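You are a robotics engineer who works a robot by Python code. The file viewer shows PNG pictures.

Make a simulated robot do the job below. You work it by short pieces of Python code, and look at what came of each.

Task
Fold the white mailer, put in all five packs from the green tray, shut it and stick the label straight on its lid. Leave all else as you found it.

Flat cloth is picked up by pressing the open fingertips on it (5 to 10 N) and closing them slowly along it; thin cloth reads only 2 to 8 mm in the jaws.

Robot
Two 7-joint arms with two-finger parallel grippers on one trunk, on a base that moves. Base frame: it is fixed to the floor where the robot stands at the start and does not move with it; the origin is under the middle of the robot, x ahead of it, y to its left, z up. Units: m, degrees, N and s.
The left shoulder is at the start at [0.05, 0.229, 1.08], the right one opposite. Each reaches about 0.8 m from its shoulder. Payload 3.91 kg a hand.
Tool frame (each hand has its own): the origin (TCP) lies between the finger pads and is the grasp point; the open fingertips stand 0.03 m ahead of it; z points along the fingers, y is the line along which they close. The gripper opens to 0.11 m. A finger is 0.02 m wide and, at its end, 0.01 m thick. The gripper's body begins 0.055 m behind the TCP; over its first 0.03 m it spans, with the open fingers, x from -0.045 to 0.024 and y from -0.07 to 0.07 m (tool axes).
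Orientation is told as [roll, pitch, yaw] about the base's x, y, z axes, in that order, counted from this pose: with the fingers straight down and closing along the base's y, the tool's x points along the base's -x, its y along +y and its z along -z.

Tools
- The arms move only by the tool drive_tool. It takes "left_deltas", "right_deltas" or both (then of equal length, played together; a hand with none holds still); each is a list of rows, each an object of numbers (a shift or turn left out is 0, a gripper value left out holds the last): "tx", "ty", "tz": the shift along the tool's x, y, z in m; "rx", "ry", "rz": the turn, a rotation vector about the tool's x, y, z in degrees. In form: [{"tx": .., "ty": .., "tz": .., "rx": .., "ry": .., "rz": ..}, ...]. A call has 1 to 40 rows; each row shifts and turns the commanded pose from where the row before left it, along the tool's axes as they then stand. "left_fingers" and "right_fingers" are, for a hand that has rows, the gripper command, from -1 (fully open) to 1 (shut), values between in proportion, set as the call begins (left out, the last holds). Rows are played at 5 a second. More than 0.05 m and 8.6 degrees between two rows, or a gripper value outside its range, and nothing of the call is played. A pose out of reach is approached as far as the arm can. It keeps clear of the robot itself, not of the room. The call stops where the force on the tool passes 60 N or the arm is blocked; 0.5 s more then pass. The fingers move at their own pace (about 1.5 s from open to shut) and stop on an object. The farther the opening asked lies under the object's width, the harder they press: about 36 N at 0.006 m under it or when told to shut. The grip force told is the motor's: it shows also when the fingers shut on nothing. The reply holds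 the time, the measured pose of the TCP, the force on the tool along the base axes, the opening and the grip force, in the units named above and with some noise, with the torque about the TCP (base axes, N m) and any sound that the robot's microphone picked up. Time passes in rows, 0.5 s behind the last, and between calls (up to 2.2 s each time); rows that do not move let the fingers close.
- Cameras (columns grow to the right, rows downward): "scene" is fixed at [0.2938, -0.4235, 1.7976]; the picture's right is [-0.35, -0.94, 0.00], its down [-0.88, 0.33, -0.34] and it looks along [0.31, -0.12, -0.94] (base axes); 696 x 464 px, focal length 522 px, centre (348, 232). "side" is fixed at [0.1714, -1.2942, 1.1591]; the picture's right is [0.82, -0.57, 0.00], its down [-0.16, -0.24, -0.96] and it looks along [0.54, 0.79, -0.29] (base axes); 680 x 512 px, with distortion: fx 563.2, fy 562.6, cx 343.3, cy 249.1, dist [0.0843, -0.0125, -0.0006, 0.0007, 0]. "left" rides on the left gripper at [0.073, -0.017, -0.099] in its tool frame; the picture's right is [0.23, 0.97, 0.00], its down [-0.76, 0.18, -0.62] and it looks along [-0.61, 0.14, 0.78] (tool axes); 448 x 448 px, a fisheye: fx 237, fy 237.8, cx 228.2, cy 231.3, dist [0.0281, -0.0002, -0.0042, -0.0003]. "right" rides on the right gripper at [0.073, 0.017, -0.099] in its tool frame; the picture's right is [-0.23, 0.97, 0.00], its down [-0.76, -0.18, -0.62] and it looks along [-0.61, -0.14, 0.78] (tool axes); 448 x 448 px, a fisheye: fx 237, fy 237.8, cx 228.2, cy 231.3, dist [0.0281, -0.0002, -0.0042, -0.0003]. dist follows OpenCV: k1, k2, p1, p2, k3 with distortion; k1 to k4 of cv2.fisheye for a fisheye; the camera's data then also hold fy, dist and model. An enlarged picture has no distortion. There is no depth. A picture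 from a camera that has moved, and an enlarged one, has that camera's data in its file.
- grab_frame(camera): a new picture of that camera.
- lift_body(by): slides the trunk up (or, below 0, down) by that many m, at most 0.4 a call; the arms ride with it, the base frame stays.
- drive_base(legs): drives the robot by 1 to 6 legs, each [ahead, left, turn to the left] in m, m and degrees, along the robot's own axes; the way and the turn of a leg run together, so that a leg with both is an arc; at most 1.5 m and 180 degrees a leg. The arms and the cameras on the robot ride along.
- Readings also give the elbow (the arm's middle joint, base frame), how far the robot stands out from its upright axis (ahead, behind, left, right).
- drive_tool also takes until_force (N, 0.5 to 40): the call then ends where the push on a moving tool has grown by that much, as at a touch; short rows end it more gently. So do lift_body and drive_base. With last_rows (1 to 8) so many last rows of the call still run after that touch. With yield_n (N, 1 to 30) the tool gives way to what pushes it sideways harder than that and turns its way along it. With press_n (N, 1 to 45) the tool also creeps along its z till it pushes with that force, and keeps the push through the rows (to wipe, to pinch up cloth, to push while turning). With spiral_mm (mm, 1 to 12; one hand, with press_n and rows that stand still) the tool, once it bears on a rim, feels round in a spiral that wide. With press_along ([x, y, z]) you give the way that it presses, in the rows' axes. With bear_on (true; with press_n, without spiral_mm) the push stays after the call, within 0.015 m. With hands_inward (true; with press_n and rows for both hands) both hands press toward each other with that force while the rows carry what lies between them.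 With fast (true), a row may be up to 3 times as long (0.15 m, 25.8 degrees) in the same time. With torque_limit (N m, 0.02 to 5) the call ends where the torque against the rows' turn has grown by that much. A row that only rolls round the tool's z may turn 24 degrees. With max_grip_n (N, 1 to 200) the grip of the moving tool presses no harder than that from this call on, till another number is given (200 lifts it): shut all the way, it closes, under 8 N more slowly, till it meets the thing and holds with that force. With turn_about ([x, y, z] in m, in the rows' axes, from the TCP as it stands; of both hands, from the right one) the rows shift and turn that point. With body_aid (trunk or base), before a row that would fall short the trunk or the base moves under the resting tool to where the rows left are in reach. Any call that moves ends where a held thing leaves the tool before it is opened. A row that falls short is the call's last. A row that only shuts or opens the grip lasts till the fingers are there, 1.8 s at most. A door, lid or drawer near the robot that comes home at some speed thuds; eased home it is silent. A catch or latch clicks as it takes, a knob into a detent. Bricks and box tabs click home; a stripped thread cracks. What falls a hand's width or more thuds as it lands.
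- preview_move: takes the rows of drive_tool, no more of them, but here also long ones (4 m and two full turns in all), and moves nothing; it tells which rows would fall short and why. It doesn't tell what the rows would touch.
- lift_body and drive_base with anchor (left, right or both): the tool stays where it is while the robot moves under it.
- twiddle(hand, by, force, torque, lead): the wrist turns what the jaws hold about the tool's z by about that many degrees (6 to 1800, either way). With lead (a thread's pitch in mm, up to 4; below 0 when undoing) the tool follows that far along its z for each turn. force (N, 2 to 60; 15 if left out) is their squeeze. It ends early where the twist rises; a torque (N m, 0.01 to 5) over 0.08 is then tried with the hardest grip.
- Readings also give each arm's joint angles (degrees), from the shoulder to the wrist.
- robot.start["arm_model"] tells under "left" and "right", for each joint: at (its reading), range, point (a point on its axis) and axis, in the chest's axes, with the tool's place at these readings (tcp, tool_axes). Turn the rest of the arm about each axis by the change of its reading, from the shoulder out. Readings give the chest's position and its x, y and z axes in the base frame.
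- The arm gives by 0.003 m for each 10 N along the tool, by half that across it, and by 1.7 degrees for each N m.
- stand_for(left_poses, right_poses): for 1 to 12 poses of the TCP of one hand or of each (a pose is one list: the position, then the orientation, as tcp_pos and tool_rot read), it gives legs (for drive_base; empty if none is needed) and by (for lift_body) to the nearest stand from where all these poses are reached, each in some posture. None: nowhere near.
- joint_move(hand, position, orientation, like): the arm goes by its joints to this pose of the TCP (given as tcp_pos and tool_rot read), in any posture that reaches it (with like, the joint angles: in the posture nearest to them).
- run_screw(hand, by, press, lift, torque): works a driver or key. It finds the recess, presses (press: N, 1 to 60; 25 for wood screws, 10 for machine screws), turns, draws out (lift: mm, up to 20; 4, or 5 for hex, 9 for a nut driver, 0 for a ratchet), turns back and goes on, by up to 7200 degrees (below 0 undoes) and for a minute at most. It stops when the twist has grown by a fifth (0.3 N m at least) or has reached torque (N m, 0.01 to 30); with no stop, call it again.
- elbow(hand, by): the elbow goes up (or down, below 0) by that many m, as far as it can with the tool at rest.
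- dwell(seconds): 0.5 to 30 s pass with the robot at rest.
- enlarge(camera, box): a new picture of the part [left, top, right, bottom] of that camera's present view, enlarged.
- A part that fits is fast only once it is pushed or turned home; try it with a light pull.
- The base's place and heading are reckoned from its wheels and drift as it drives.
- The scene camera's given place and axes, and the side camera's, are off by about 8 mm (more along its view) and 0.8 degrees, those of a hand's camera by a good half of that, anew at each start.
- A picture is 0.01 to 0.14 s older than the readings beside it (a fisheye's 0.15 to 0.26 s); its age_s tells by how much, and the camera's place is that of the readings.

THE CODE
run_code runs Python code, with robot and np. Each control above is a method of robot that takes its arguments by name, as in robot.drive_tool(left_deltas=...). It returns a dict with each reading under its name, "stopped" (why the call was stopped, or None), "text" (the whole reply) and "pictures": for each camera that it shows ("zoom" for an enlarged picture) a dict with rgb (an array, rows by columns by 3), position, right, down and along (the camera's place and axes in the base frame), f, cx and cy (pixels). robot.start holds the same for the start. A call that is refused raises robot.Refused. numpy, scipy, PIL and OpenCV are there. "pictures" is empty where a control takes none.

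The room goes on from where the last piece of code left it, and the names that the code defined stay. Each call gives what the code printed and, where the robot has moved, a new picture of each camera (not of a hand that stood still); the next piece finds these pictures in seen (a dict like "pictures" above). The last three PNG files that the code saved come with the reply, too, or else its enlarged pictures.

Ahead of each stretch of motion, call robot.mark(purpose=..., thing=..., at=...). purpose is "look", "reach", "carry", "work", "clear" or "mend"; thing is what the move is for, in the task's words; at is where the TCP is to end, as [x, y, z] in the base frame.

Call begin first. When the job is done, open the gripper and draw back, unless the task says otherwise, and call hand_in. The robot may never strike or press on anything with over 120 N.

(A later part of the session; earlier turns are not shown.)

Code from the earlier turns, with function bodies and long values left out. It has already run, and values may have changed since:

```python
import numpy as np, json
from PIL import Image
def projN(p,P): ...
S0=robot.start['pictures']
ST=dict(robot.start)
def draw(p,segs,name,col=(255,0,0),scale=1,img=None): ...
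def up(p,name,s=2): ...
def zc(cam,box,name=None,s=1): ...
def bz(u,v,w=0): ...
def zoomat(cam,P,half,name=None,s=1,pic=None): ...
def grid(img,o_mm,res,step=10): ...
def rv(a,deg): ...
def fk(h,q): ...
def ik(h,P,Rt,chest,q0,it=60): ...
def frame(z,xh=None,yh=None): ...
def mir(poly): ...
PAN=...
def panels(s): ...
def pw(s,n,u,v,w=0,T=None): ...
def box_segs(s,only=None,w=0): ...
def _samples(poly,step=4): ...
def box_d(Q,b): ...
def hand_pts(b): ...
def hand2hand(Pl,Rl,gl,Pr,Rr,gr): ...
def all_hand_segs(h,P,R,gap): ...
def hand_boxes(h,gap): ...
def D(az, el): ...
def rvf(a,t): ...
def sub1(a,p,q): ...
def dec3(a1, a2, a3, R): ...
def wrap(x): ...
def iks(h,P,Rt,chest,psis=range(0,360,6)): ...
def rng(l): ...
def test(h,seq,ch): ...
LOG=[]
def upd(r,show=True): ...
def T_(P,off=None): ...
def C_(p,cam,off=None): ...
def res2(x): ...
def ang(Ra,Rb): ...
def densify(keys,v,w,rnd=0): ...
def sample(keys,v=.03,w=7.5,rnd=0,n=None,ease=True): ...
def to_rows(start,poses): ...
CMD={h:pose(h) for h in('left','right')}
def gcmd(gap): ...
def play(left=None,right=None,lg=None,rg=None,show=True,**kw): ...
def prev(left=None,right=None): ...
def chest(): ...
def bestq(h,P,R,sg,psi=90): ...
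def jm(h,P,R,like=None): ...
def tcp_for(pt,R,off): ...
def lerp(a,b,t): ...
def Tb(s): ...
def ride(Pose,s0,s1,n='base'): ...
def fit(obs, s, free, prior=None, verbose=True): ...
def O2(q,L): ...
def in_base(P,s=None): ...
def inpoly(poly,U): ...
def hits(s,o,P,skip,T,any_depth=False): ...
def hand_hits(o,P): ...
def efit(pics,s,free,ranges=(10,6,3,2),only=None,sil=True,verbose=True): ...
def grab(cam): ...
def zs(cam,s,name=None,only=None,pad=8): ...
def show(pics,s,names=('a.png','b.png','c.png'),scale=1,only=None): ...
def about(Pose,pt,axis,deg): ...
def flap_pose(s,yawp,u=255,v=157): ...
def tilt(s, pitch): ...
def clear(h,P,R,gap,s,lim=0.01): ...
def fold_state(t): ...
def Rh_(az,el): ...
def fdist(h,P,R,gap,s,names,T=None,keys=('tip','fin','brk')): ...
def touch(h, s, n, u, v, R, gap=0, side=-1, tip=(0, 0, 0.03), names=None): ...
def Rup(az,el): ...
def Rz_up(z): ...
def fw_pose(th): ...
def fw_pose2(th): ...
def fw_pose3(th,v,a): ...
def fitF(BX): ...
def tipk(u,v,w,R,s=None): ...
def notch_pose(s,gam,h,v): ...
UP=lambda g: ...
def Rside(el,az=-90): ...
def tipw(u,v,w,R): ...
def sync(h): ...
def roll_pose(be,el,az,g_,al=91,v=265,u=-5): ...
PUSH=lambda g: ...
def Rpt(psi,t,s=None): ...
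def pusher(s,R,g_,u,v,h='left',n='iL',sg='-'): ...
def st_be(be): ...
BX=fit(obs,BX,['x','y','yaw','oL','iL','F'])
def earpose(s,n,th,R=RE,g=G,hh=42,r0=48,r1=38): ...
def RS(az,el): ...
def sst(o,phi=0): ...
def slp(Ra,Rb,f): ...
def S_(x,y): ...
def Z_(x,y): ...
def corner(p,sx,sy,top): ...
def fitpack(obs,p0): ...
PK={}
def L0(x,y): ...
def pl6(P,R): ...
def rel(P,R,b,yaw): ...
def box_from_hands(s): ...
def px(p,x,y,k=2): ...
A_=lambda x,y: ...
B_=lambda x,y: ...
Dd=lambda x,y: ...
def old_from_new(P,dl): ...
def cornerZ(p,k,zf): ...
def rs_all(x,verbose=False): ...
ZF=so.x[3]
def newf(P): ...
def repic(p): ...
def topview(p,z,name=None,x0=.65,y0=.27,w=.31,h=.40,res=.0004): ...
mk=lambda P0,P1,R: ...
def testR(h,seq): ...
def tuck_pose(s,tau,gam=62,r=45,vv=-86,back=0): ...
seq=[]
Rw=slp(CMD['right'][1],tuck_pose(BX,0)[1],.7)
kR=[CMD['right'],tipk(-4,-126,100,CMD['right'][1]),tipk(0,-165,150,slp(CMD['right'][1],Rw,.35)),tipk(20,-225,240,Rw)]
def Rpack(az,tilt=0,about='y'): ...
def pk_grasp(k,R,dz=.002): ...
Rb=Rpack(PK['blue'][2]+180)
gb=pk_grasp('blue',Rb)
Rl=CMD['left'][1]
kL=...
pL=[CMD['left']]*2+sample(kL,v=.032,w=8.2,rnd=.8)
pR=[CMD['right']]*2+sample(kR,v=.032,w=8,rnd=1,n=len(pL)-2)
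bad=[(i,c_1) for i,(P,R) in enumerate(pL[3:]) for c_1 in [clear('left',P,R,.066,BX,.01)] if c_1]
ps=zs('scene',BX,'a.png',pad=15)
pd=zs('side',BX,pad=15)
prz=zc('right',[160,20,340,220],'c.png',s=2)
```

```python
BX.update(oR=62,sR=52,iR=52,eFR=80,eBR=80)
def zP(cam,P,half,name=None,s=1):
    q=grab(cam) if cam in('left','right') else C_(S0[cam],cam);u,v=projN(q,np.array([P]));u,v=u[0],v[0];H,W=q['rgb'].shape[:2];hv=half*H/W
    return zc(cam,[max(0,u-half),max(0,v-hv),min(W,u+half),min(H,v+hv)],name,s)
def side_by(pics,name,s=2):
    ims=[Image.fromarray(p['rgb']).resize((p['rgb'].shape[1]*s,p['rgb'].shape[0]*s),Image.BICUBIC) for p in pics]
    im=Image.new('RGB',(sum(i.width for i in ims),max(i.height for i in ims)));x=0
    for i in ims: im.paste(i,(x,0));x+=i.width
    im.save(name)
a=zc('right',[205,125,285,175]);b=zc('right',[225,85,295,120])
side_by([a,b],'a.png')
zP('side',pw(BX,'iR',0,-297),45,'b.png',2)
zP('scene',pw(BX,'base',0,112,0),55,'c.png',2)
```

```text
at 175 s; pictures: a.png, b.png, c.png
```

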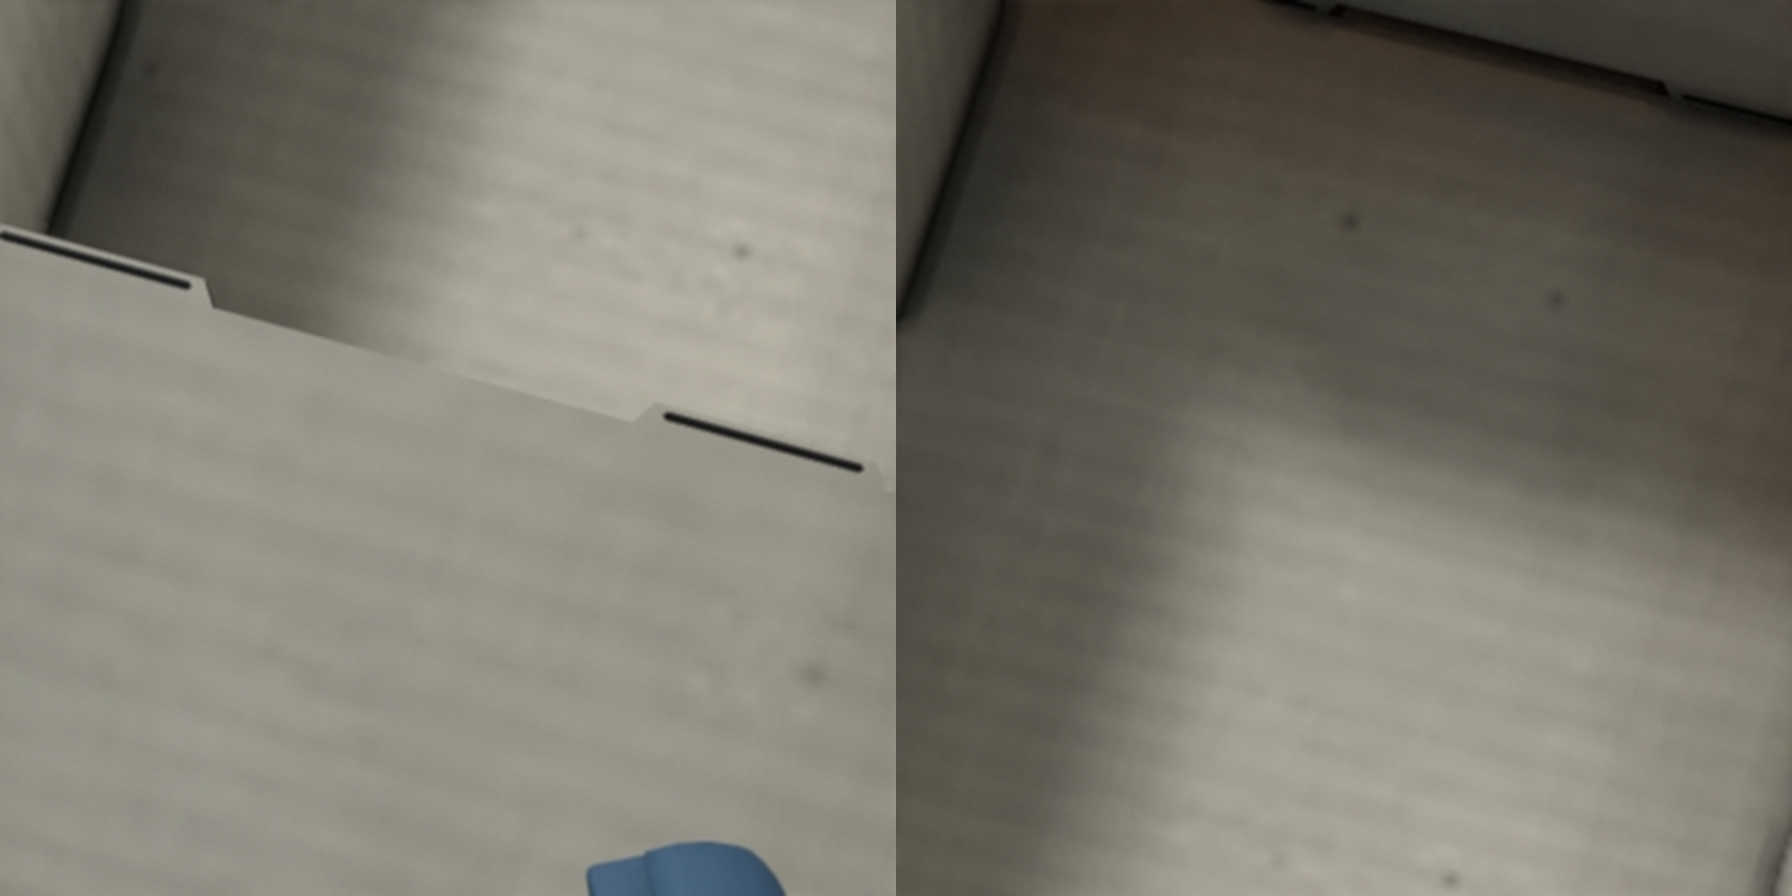

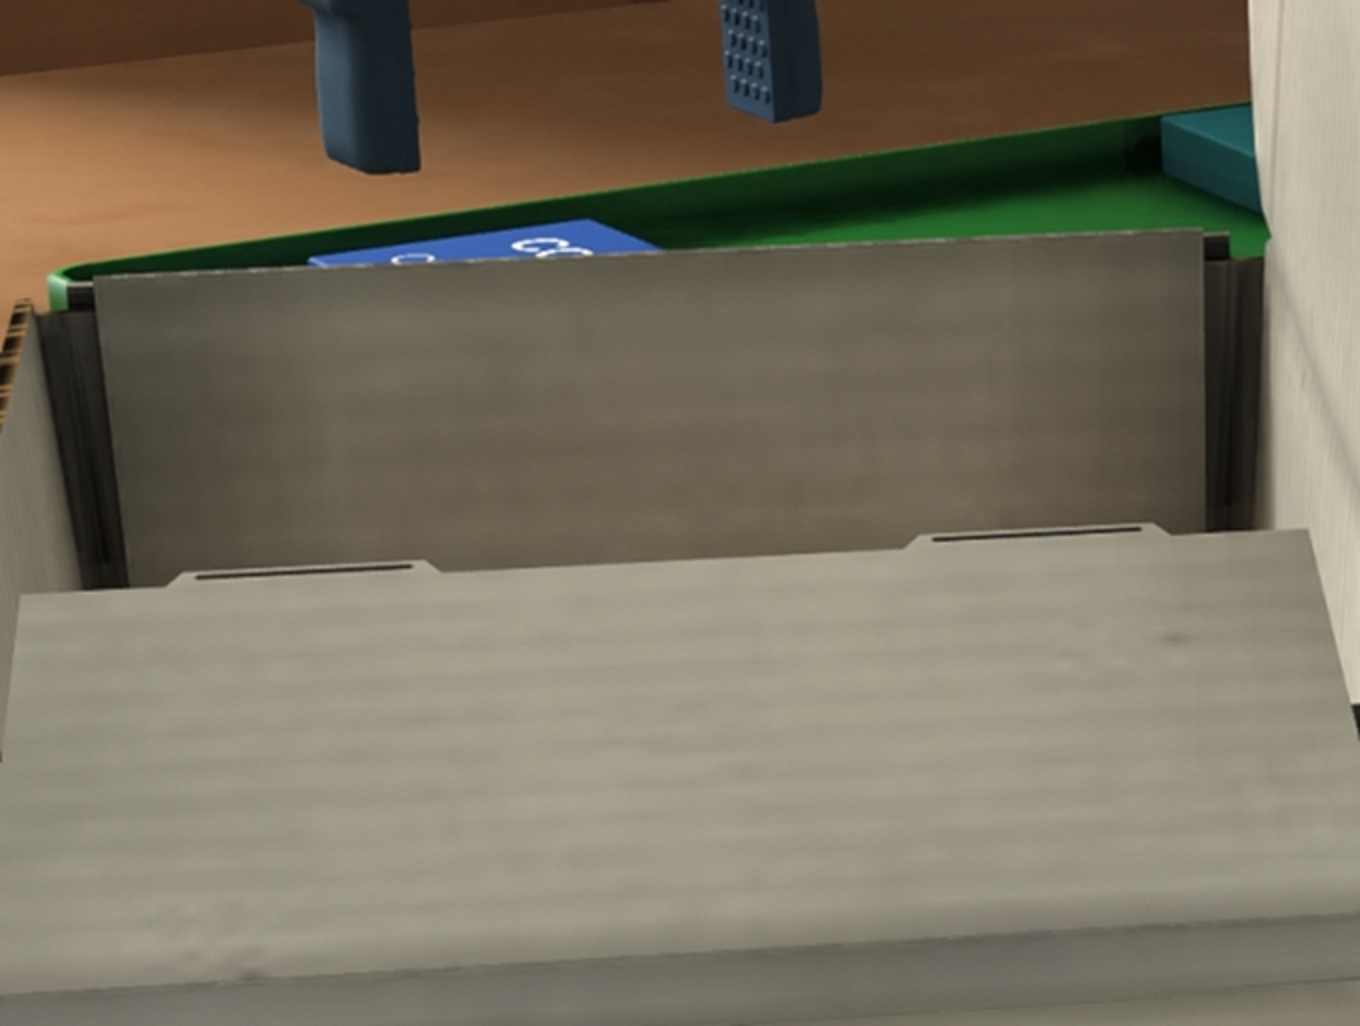

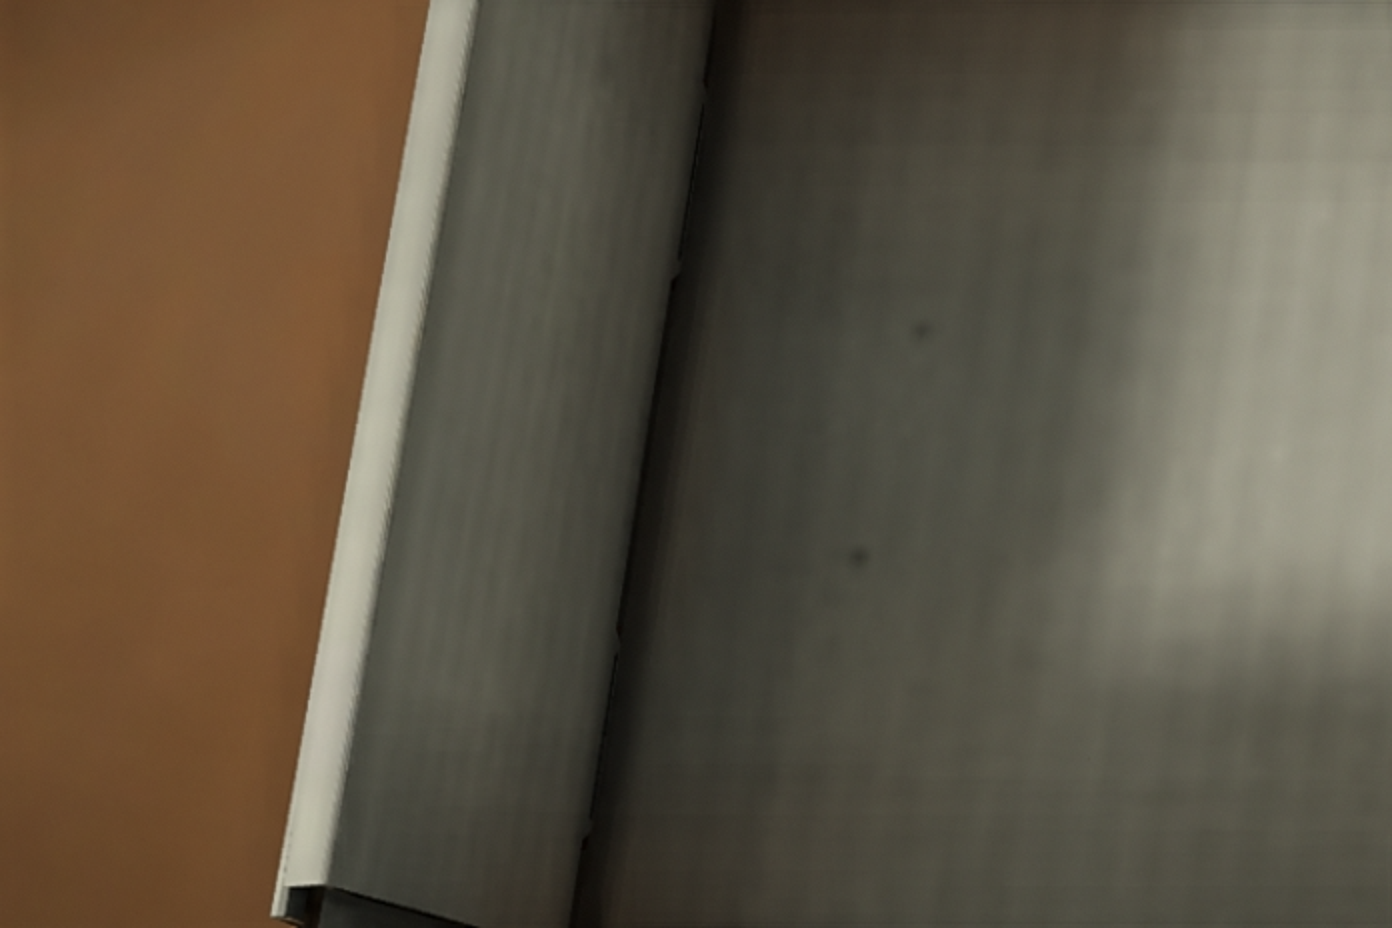

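```python
pr=grab('right')
s1=efit([ps,pd,prz],BX,['x','y','yaw','B','lid','oR','sR','iR'],ranges=(14,10,6,3,2))
zL=zP('scene',pw(s1,'base',0,118,30),62)
def slots(s):
    o=[]
    for sg in(1,-1):
        for uc in(-41,41):
            c4=[(uc-17,118.5),(uc+17,118.5),(uc+17,123.5),(uc-17,123.5)]
            o+=[(pw(s,'base',c4[i][0],sg*c4[i][1],1.5),pw(s,'base',c4[(i+1)%4][0],sg*c4[(i+1)%4][1],1.5)) for i in range(4)]
    return o
def faces(s,names,ws=(-1.5,1.5)):
    o=[];T_1=panels(s)
    for n in names:
        poly=PAN[n][3]
        for w in ws: o+=[(pw(s,n,*poly[i],w,T_1),pw(s,n,*poly[(i+1)%len(poly)],w,T_1)) for i in range(len(poly))]
    return o
draw(zL,faces(s1,['iL','sL'],(-1.5,))+slots(s1),'a.png',scale=2)
zL2=zc('right',[225,55,305,135]);draw(zL2,faces(s1,['iL','sL'],(-1.5,))+slots(s1),'b.png',scale=2)
draw(ps,box_segs(s1),'c.png',scale=2)
```

```text
{'x': (0.5986, 0.1), 'y': (-0.2485, 0.2), 'yaw': (-21.7, 0.0), 'B': (86.0, 0.2), 'lid': (-1.7, 0.3), 'oR': (49.2, 0.2), 'sR': (36.6, 3.0), 'iR': (72.8, 3.5)} n 790 med 0.8
at 175 s; pictures: a.png, b.png, c.png
```

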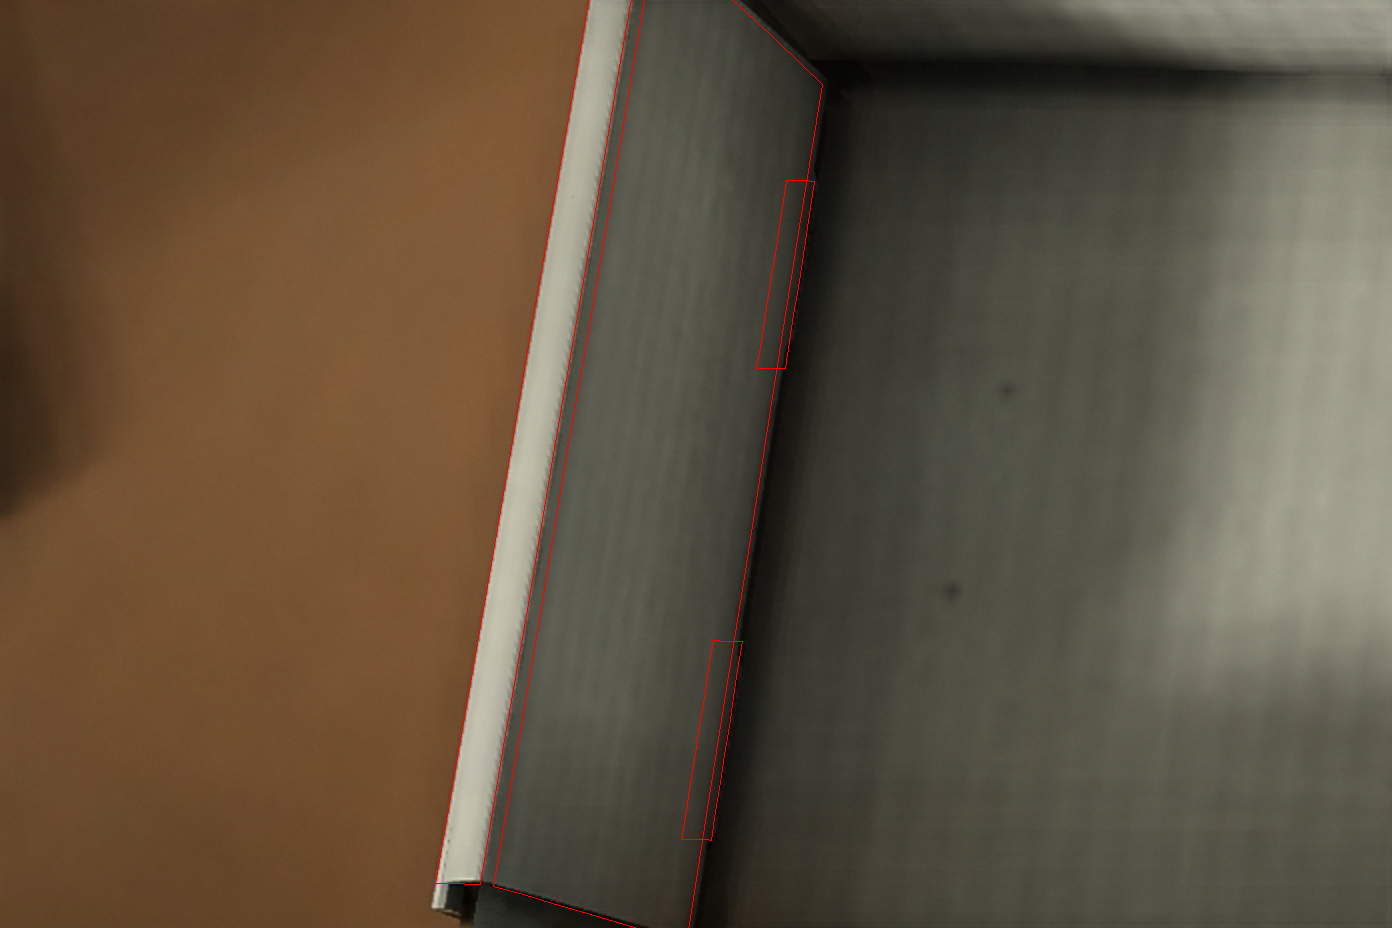

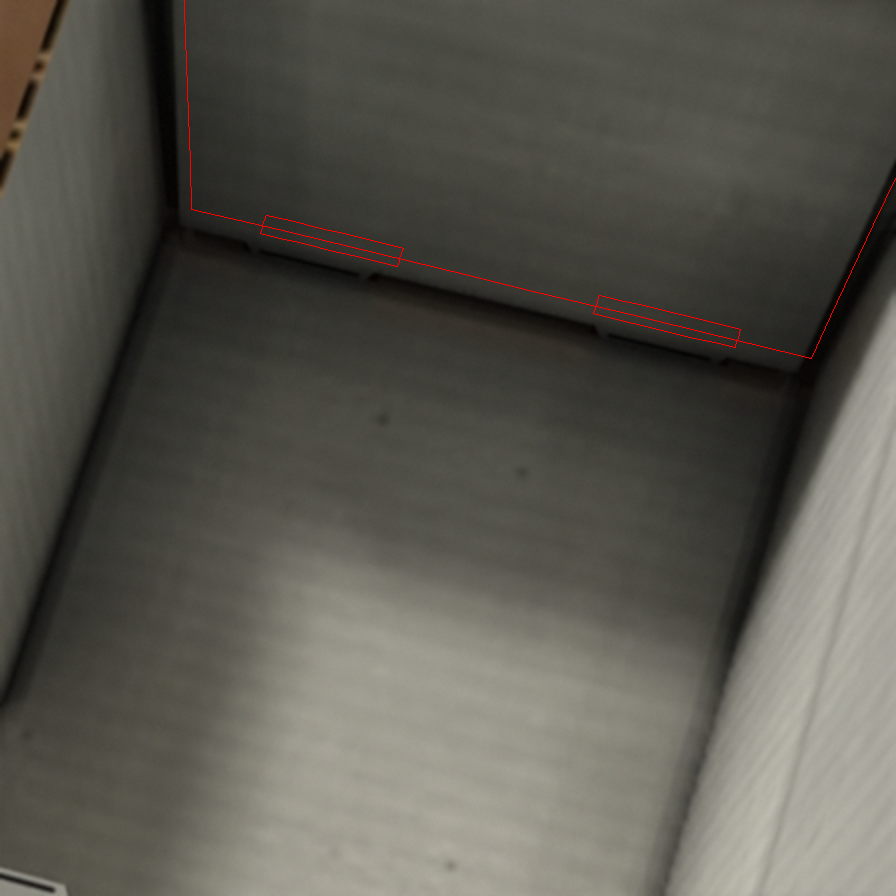

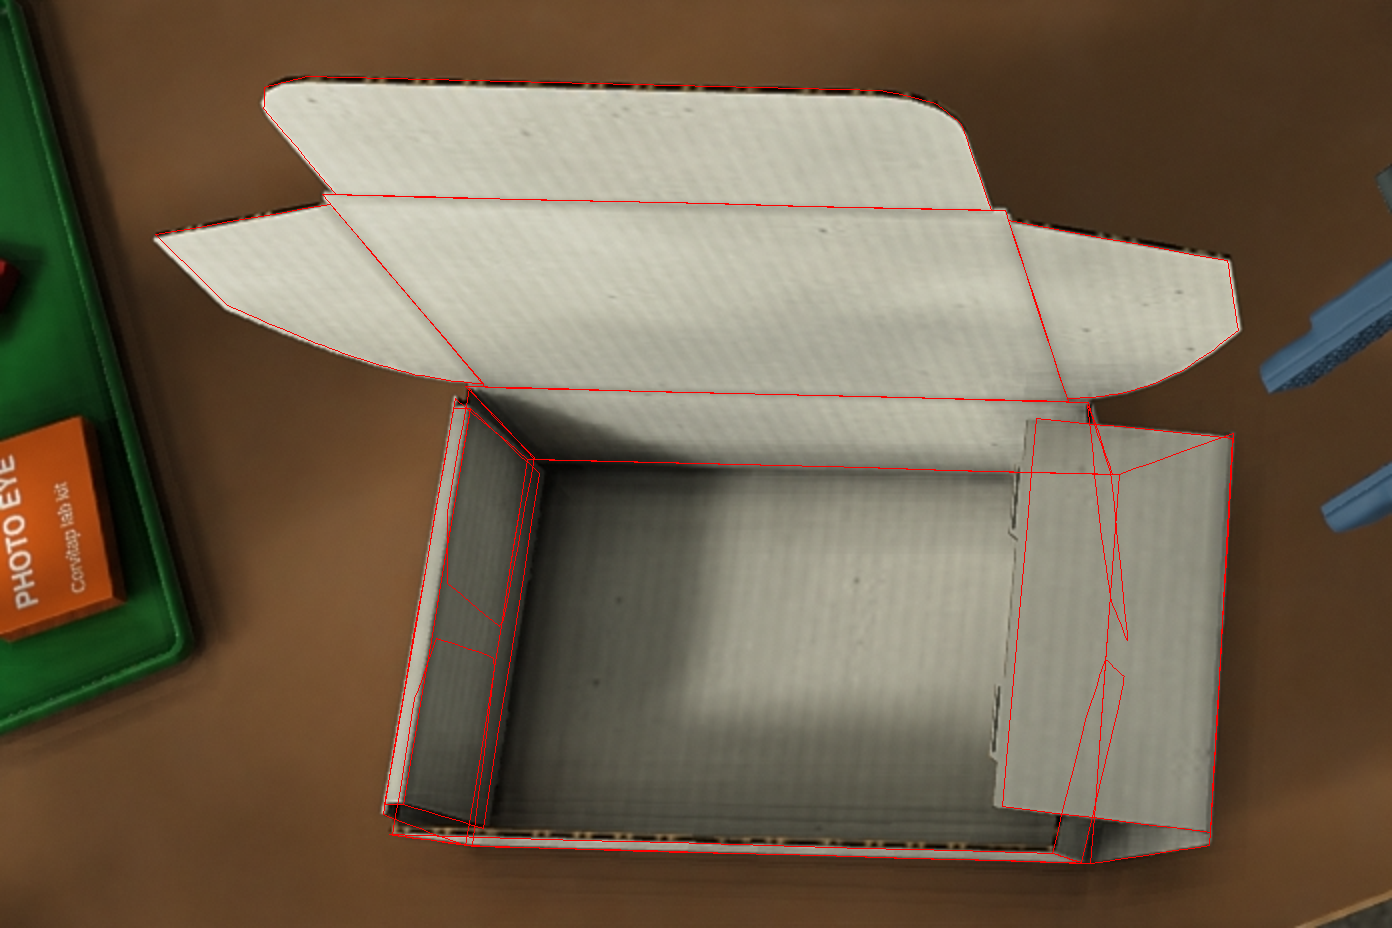

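```python
PL2=grab('left');PL2z=zc('left',[0,0,380,300]);PL2a=zc('left',[140,60,330,260]);PL2b=zc('left',[0,0,120,240]);PL2c=zc('left',[150,0,330,100]);PL2d=zc('left',[320,220,448,380])
BX.update(s1)
zS=zP('side',pw(BX,'sR',0,-214),62)
draw(zS,faces(BX,['oR','sR','iR'],(-1.5,)),'a.png',scale=2)
zR=zc('right',[185,165,235,215]);draw(zR,faces(BX,['oR','sR','iR'],(-1.5,)),'b.png',scale=2)
topview(PL2,.817,'c.png');
```

```text
at 175 s; pictures: a.png, b.png, c.png
```

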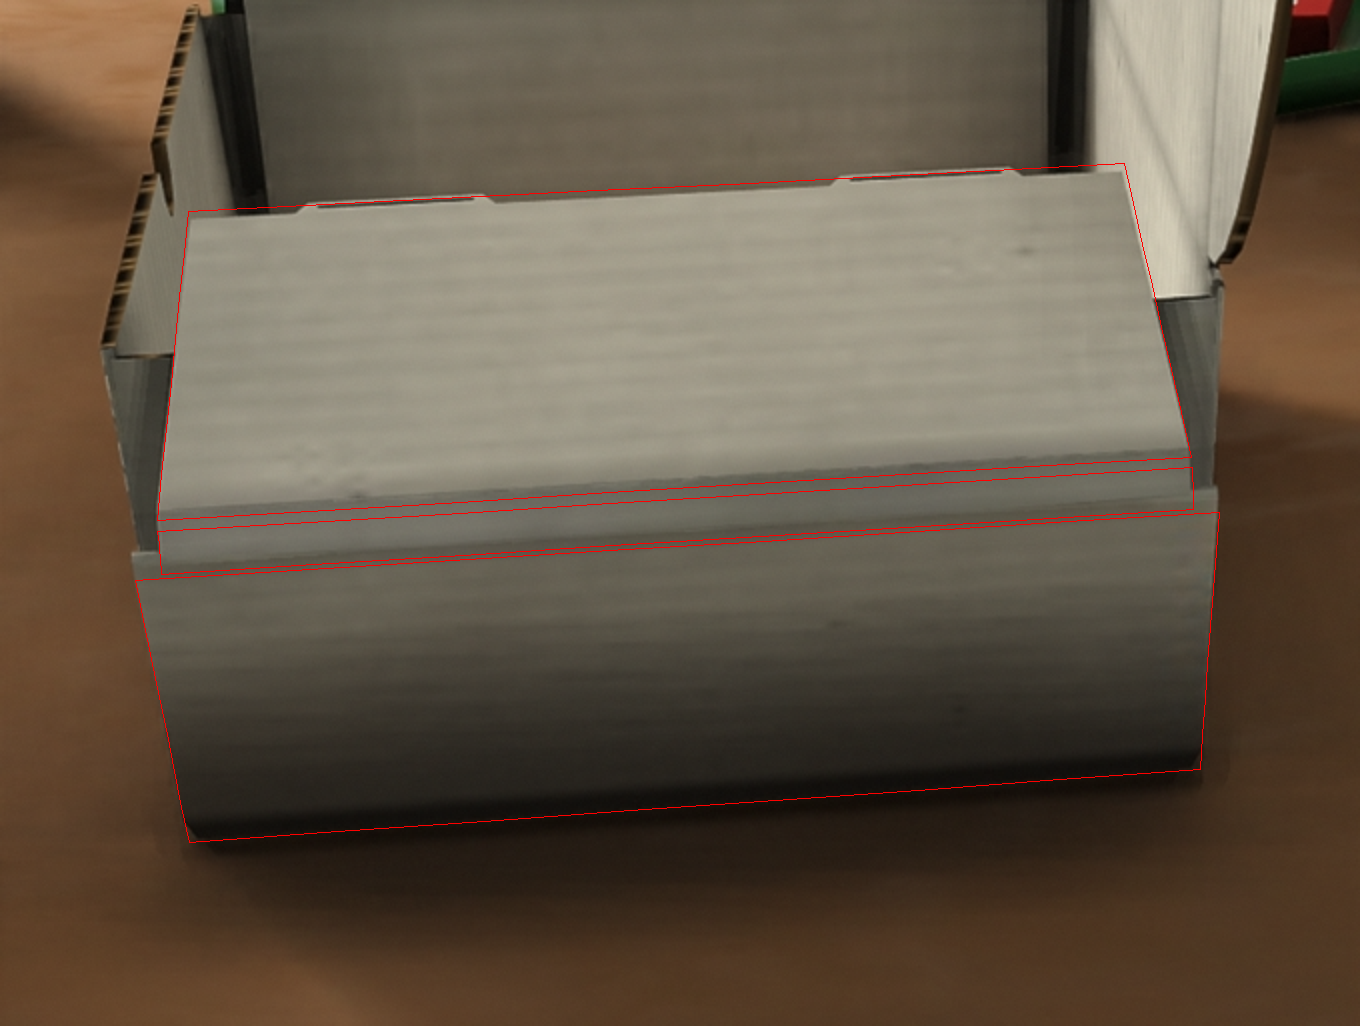

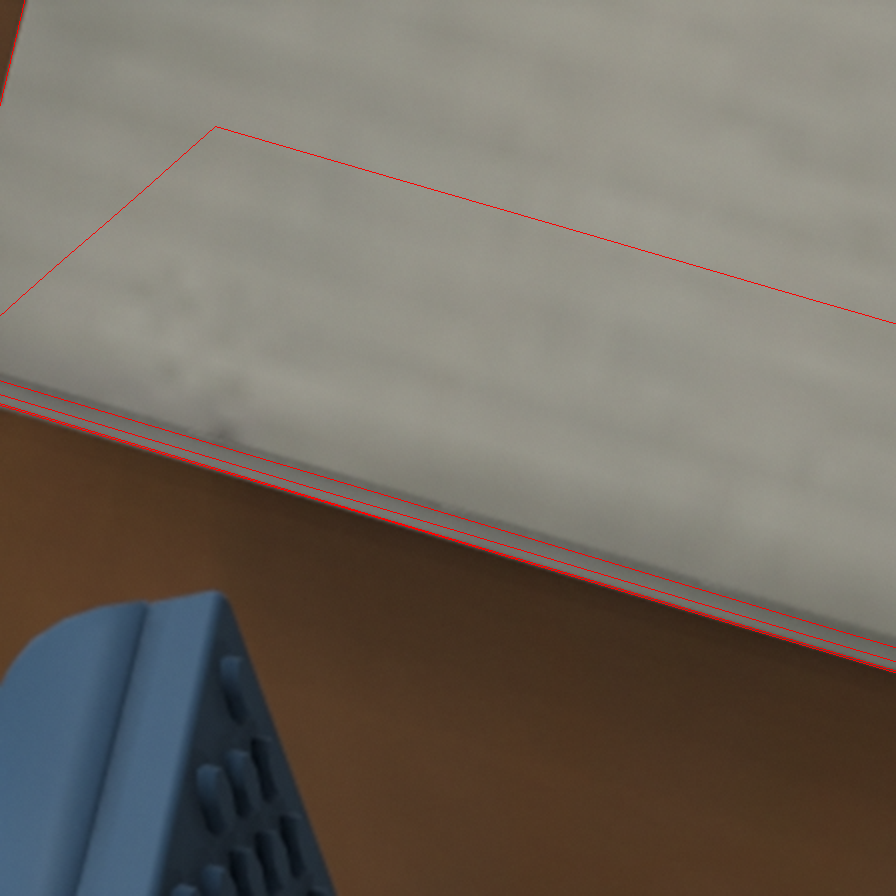

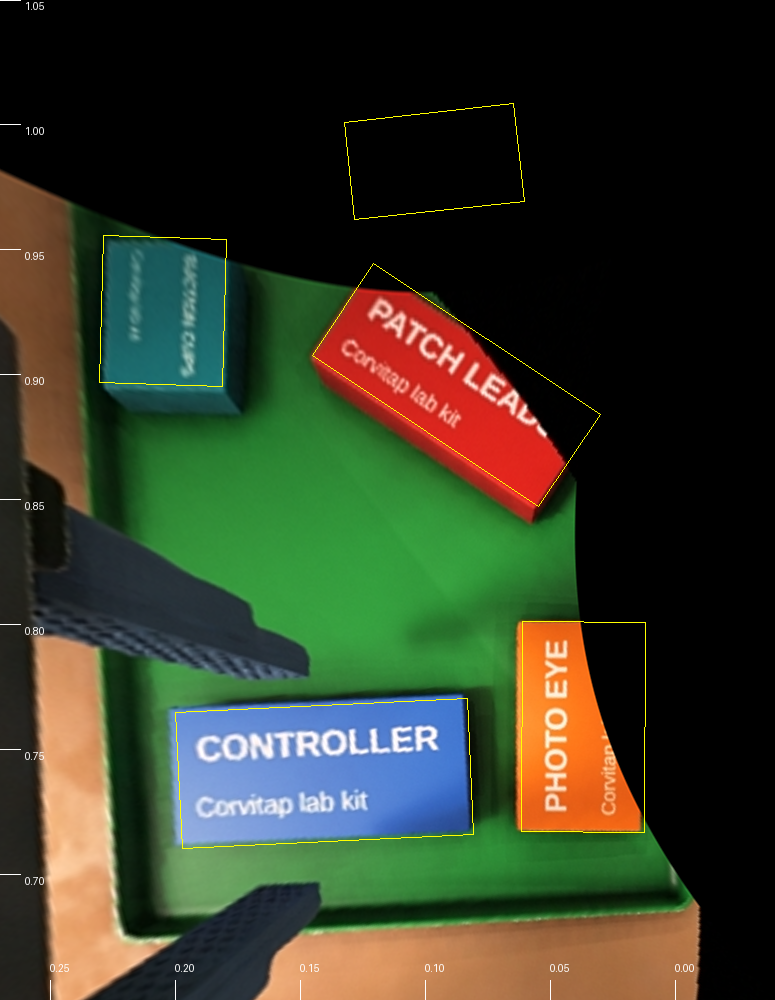

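```python
zA=zP('scene',pw(BX,'iR',-20,-250),48)
draw(zA,faces(BX,['iR'],(-1.5,))+faces(BX,['oR'],(-1.5,1.5)),'a.png',scale=2)
zB=zc('right',[150,110,270,230]);draw(zB,faces(BX,['iR'],(-1.5,))+faces(BX,['oR'],(-1.5,1.5)),'b.png',scale=3)
zC=zc('right',[158,180,190,212]);zD=zP('side',pw(BX,'sR',-75,-214),14)
side_by([zC,zD],'c.png')
```

```text
at 175 s; pictures: a.png, b.png
```

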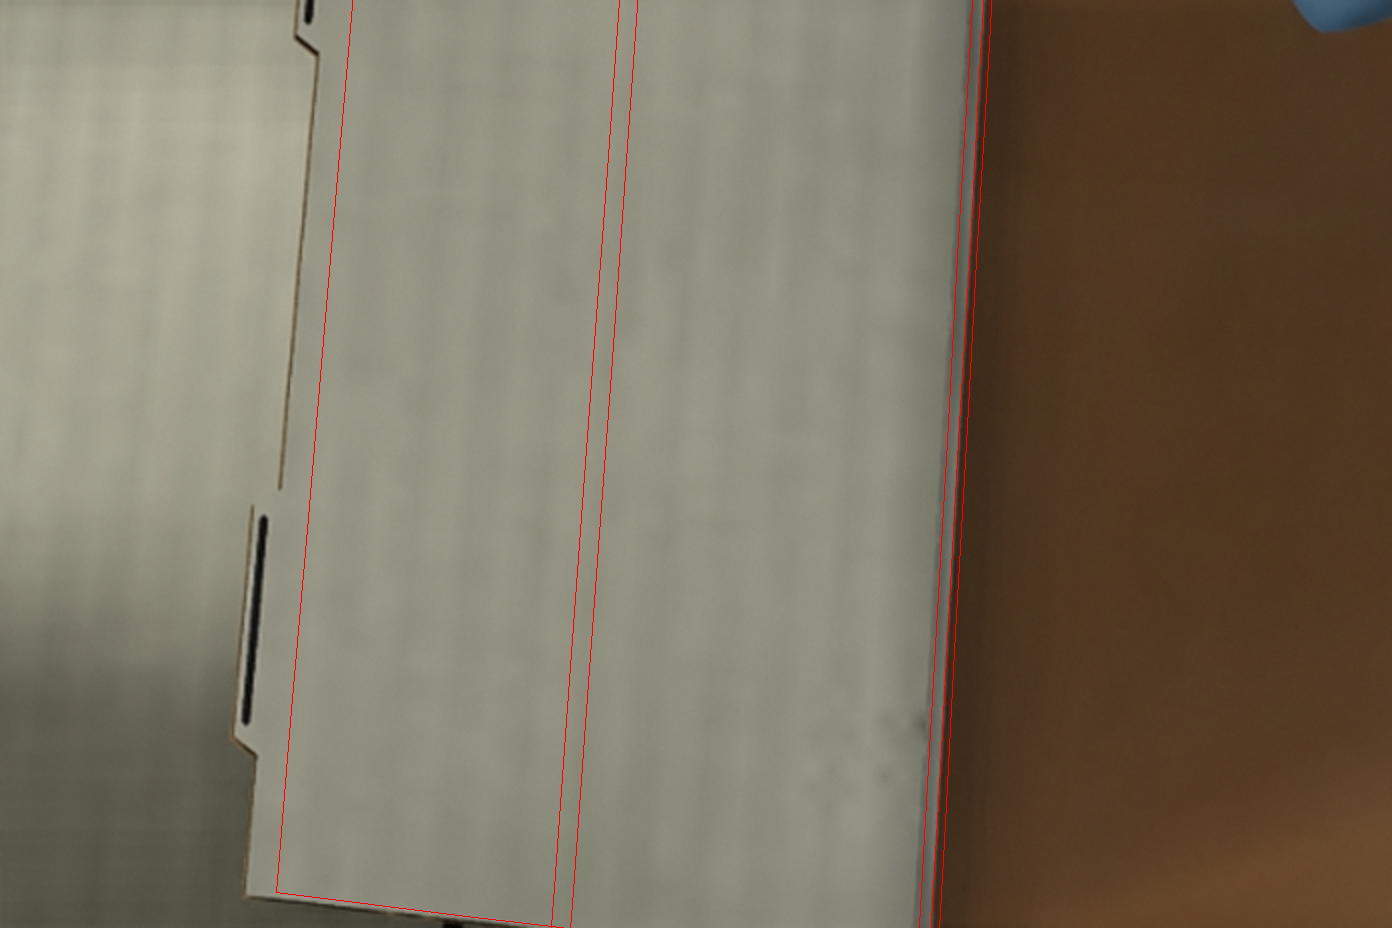

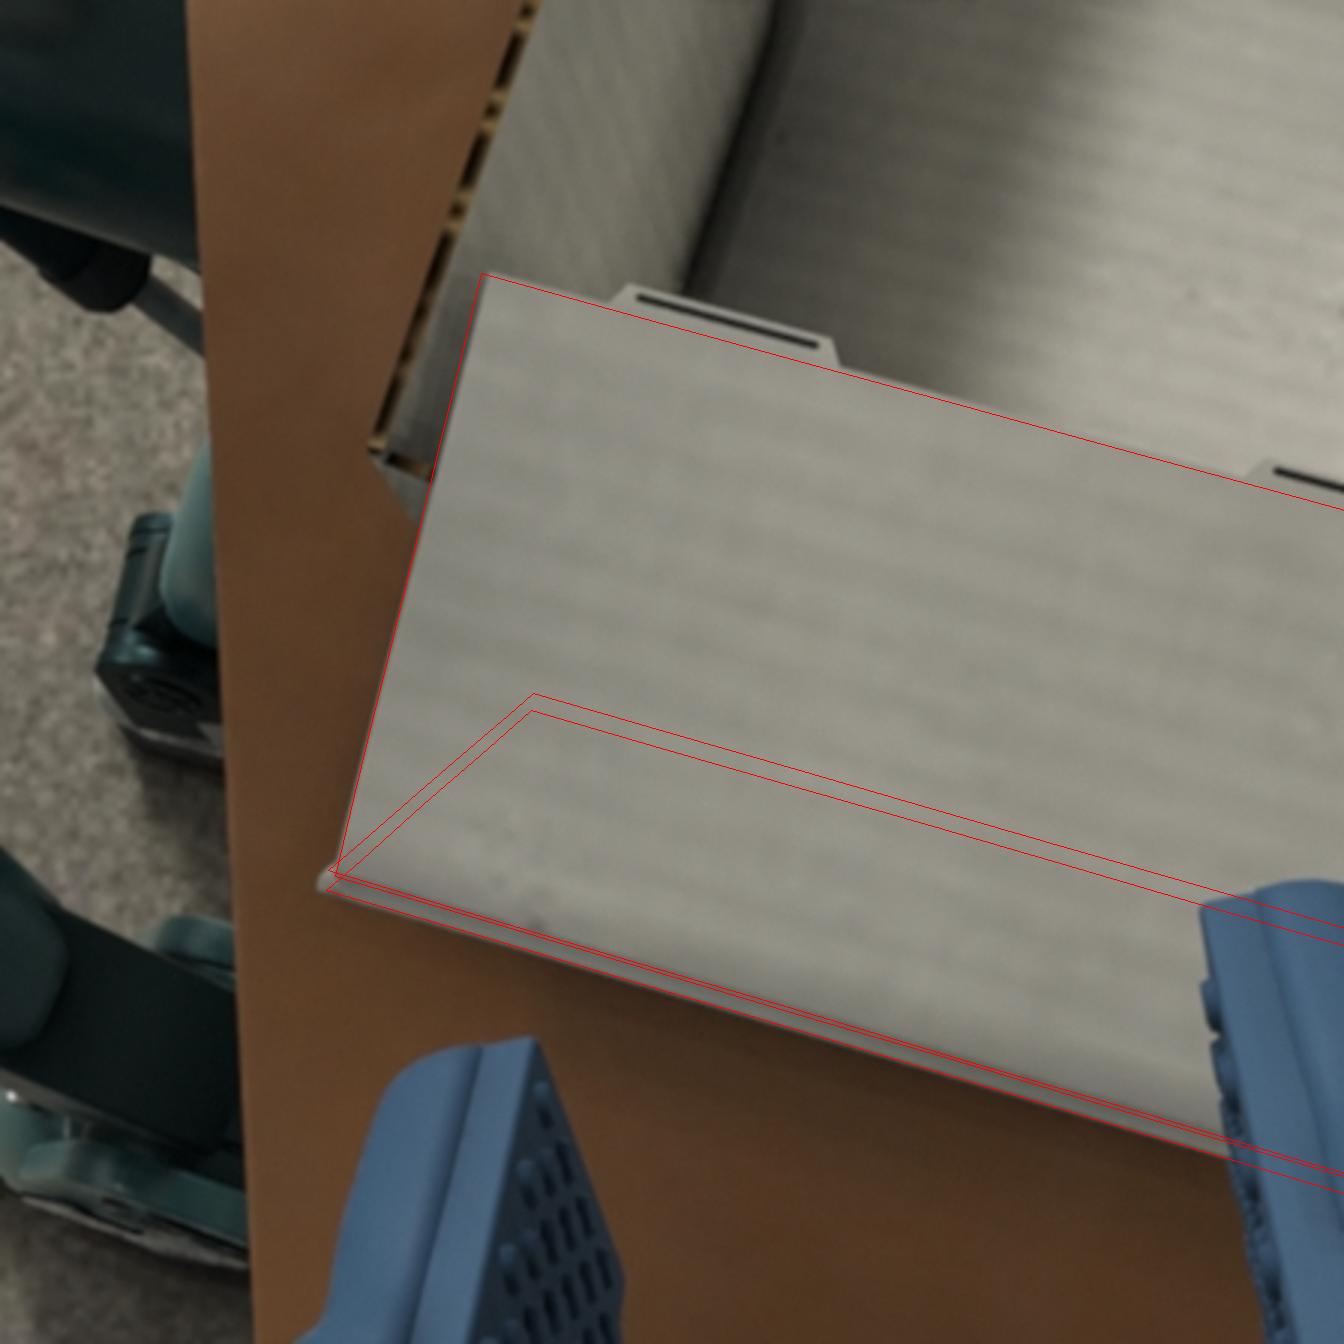

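```python
ob=[(*px(zA,248,895),'iR',-75.5,-297.5,-1.5),(*px(zS,190,220),'iR',-75.5,-297.5,-1.5),(*px(zS,1122,172),'iR',75.5,-297.5,-1.5),(*px(zB,484,270,3),'iR',-75.5,-297.5,-1.5),(*px(zB,318,888,3),'oR',-82.5,-210.5,-1.5),(*px(zS,132,553),'oR',-82.5,-210.5,1.5),(*px(zS,1217,488),'oR',82.5,-210.5,1.5)]
s2=fit(ob,BX,['oR','sR','iR']);print(s2['oR'],s2['sR'],s2['iR'])
BX.update(s2);sE=dict(BX)
GW=.04
def wallpose(o,dlt,rr,off=1.,g_=GW,u=-4):
    R=RS(90,o-dlt);t=dict(BX);t['oR']=o
    return pw(t,'oR',u,-128-rr,-1.5-off)-R@np.array([0,-g_/2,.03]),R
def stt(o,phi=None):
    t=dict(BX);t['oR']=o
    if phi: t.update(sR=phi/2,iR=phi/2)
    if o>75: t.update(eFR=90,eBR=90)
    return t
o0=BX['oR']
for o,dlt,rr in[(o0,16,64),(60,16,64),(75,16,64),(89,16,64)]:
    P,R=wallpose(o,dlt,rr,0);print(o,in_base(P+R@[0,0,.03]),clear('right',P,R,GW,stt(o),.012))
```

```text
{'oR': 50.0249, 'sR': 39.7591, 'iR': 71.0721} [ 1.1 -0.   0.   0.1  0.3 -0.   1.  -0.7  1.4 -0.9  0.5  0.7 -0.1  0.3]
50.024872501370204 39.75914571256809 71.07209235180582
50.024872501370204 [  -4.  -159.1   64.7] {'tip-/oR': 0.6, 'tip-/sR': 5.0, 'tip+/iR': -1.2, 'tip-/iR': 10.8}
60 [  -4.  -147.4   69.1] {'tip+/eFR': 11.4, 'tip-/oR': 0.6, 'tip-/sR': 5.0, 'tip+/iR': -1.2, 'tip-/iR': 10.8}
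75 [  -4.  -128.9   71.7] {'tip-/eFR': 6.7, 'tip-/eBR': 8.3, 'tip-/oR': 0.6, 'tip-/sR': 5.0, 'tip+/iR': -1.2, 'tip-/iR': 10.8}
89 [  -4.  -111.5   69.8] {'tip-/eFR': 4.7, 'tip-/eBR': 6.0, 'tip-/oR': 0.6, 'tip-/sR': 5.0, 'tip+/iR': -1.2, 'tip-/iR': 10.8}
at 175 s; pictures: none, as the robot has not moved
```

```python
Rlw=RS(90,90);Rl=CMD['left'][1]
kL=[CMD['left'],(CMD['left'][0]+[0,-.035,.04],slp(Rl,Rlw,.08)),tipk(-10,200,115,slp(Rl,Rlw,.68)),tipk(-10,126,106,slp(Rl,Rlw,.98)),tipk(-10,124.5,80,Rlw),tipk(-10,124.5,45,Rlw)]
pL=sample(kL,v=.032,w=8.2,rnd=.7)
Ps,Rs_=wallpose(o0,16,66,2.5)
kR=[CMD['right'],(Ps-Rs_[:,2]*.05+[0,0,.012],slp(CMD['right'][1],Rs_,.95)),(Ps,Rs_)]
pR=sample(kR,v=.02,w=7,rnd=1,n=len(pL))
bad=[(i,c_1) for i,(P,R) in enumerate(pL) for c_1 in [clear('left',P,R,.034,BX,.008)] if c_1]
print(len(pL),bad)
print([(i,c_1) for i,(P,R) in enumerate(pR) for c_1 in [clear('right',P,R,GW,BX,.008)] if c_1])
prev(left=pL,right=pR)
if not bad:
    robot.mark(purpose='mend',thing='mailer: right side wall sprang open',at=[float(x) for x in Ps])
    r=play(left=pL,right=pR,lg=.034,rg=GW)
```

```text
18 []
[(15, {'tip-/oR': 6.7, 'tip-/sR': 6.7}), (16, {'tip-/oR': 3.4, 'tip-/sR': 5.6, 'tip+/iR': 5.4}), (17, {'tip-/oR': 2.5, 'tip-/sR': 6.9, 'tip+/iR': -1.0})]
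every row is in reach
t 178.6 stopped: None
  left [0.6361, -0.127, 0.8781] [-0.1, 0.1, -21.7] F [0.9, -0.3, 0.4] M [0.0, 0.01, 0.02] gap 0.0341 0.0 q [84.6, 41.0, -85.5, 114.5, -93.1, 92.4, -108.2]
  right [0.5254, -0.4195, 0.8829] [55.8, -0.1, -21.6] F [0.6, -0.1, 0.5] M [0.0, -0.01, 0.03] gap 0.0394 0.2 q [51.2, 69.3, -60.8, 112.7, 123.9, -55.2, 24.7]
  > left joints allow a turn about the tool's z of: [60.0, -280.0]
  > right joints allow a turn about the tool's z of: [150.0, -200.0]
  err left [0.7 2.2 1.2] 0.1
  err right [-0.2  1.4 -0.4] 0.2
at 179 s; pictures: scene, right, left, side
```

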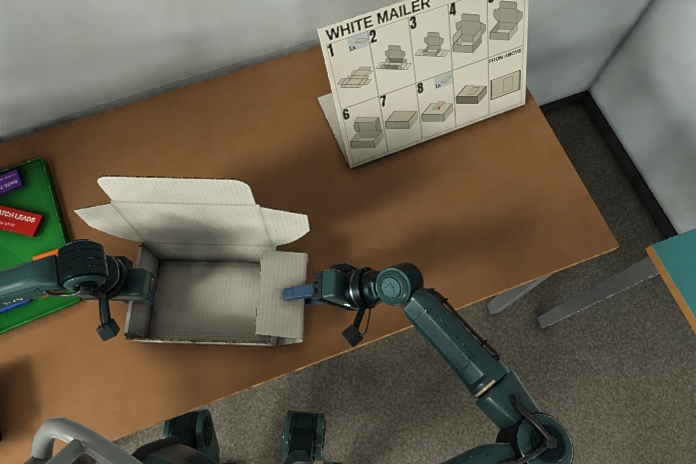

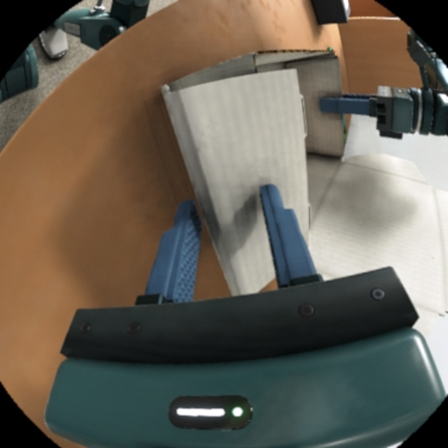

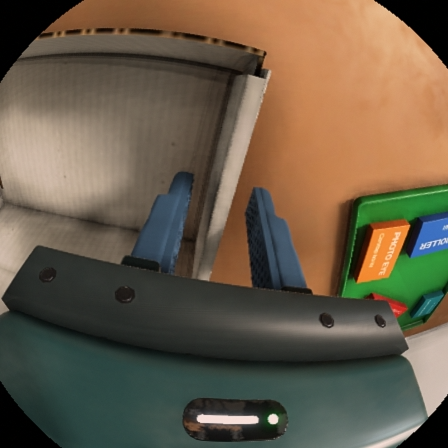

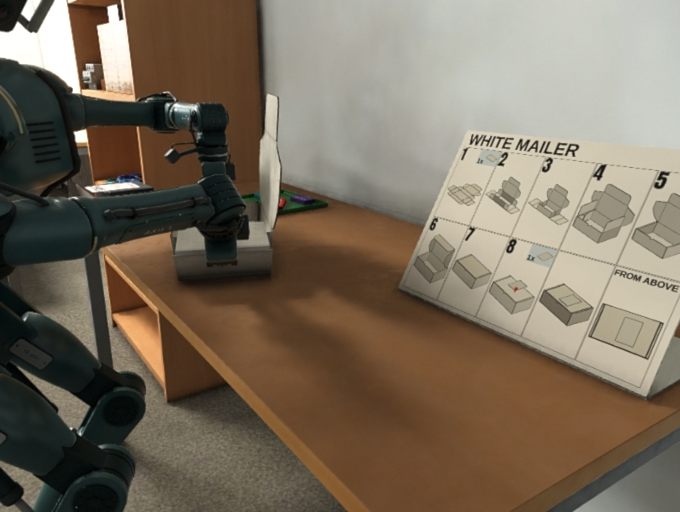

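```python
zb1=zc('right',[300,45,360,160]);zs1=zP('side',pw(BX,'base',-70,121,75),16)
P,R=CMD['left'];P=P+panels(BX)['base'][0]@[0,-.001,0]
robot.mark(purpose='mend',thing='mailer: hold and seat left side wall',at=[float(x) for x in P-[0,0,.012]])
r=play(left=[(P,R)]*5+[(P-[0,0,.002*i],R) for i in(1,2,3,4,5,6,6,6,6)],lg=0,max_grip_n=11)
print(r['text'])
zb2=zc('right',[300,45,360,160]);zs2=zP('side',pw(BX,'base',-70,121,75),16)
side_by([zb1,zb2],'a.png');side_by([zs1,zs2],'b.png',1)
```

```text
t 183.3 stopped: None
  left [0.6345, -0.1296, 0.8745] [-0.1, -0.3, -21.7] F [-1.1, 2.5, 19.6] M [0.13, -0.03, 0.01] gap 0.0089 17.7 q [84.2, 40.7, -85.7, 114.4, -93.9, 92.1, -108.1]
  right [0.5232, -0.4197, 0.8827] [55.8, -0.1, -21.6] F [-0.2, -0.4, 0.3] M [-0.03, -0.01, -0.01] gap 0.0394 0.8 q [51.2, 69.3, -60.8, 112.7, 123.9, -55.2, 24.7]
  > left joints allow a turn about the tool's z of: [60.0, -280.0]
  err left [-0.5  0.5  9.6] 0.3
t: 183.3
left_tcp_pos: [0.6345, -0.1296, 0.8745]
left_tool_rot: [-0.1, -0.3, -21.7]
left_contact_force: [-1.1, 2.5, 19.6]
left_mean force: [-0.87, 3.02, 19.48]
left_moment: [0.13, -0.03, 0.01]
left_finger_gap: 0.0089
left_grip_force: 17.7
left_joint angles: [84.2, 40.7, -85.7, 114.4, -93.9, 92.1, -108.1]
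left_elbow: [0.6322, 0.1702, 1.055]
right_tcp_pos: [0.5232, -0.4197, 0.8827]
right_tool_rot: [55.8, -0.1, -21.6]
right_contact_force: [-0.2, -0.4, 0.3]
right_mean force: [-0.17, -0.34, 0.36]
right_moment: [-0.03, -0.01, -0.01]
right_finger_gap: 0.0394
right_grip_force: 0.8
right_joint angles: [51.2, 69.3, -60.8, 112.7, 123.9, -55.2, 24.7]
right_elbow: [0.1776, -0.652, 1.0033]
left joints allow a turn about the tool's z of: [60.0, -280.0]
trunk travel left (down, up): [-0.298, 0.205]
robot x, y, heading: [0.2113, -0.115, -20.3]
stands out: [0.447, 0.295, 0.476, 0.581]
chest position: [0.2101, -0.1161, 1.0775]
chest axes: [[0.9383, -0.3457, 0.0015], [0.3457, 0.9383, 0.0002], [-0.0014, 0.0003, 1.0]]
at 183 s; pictures: scene, left, side, a.png, b.png
```

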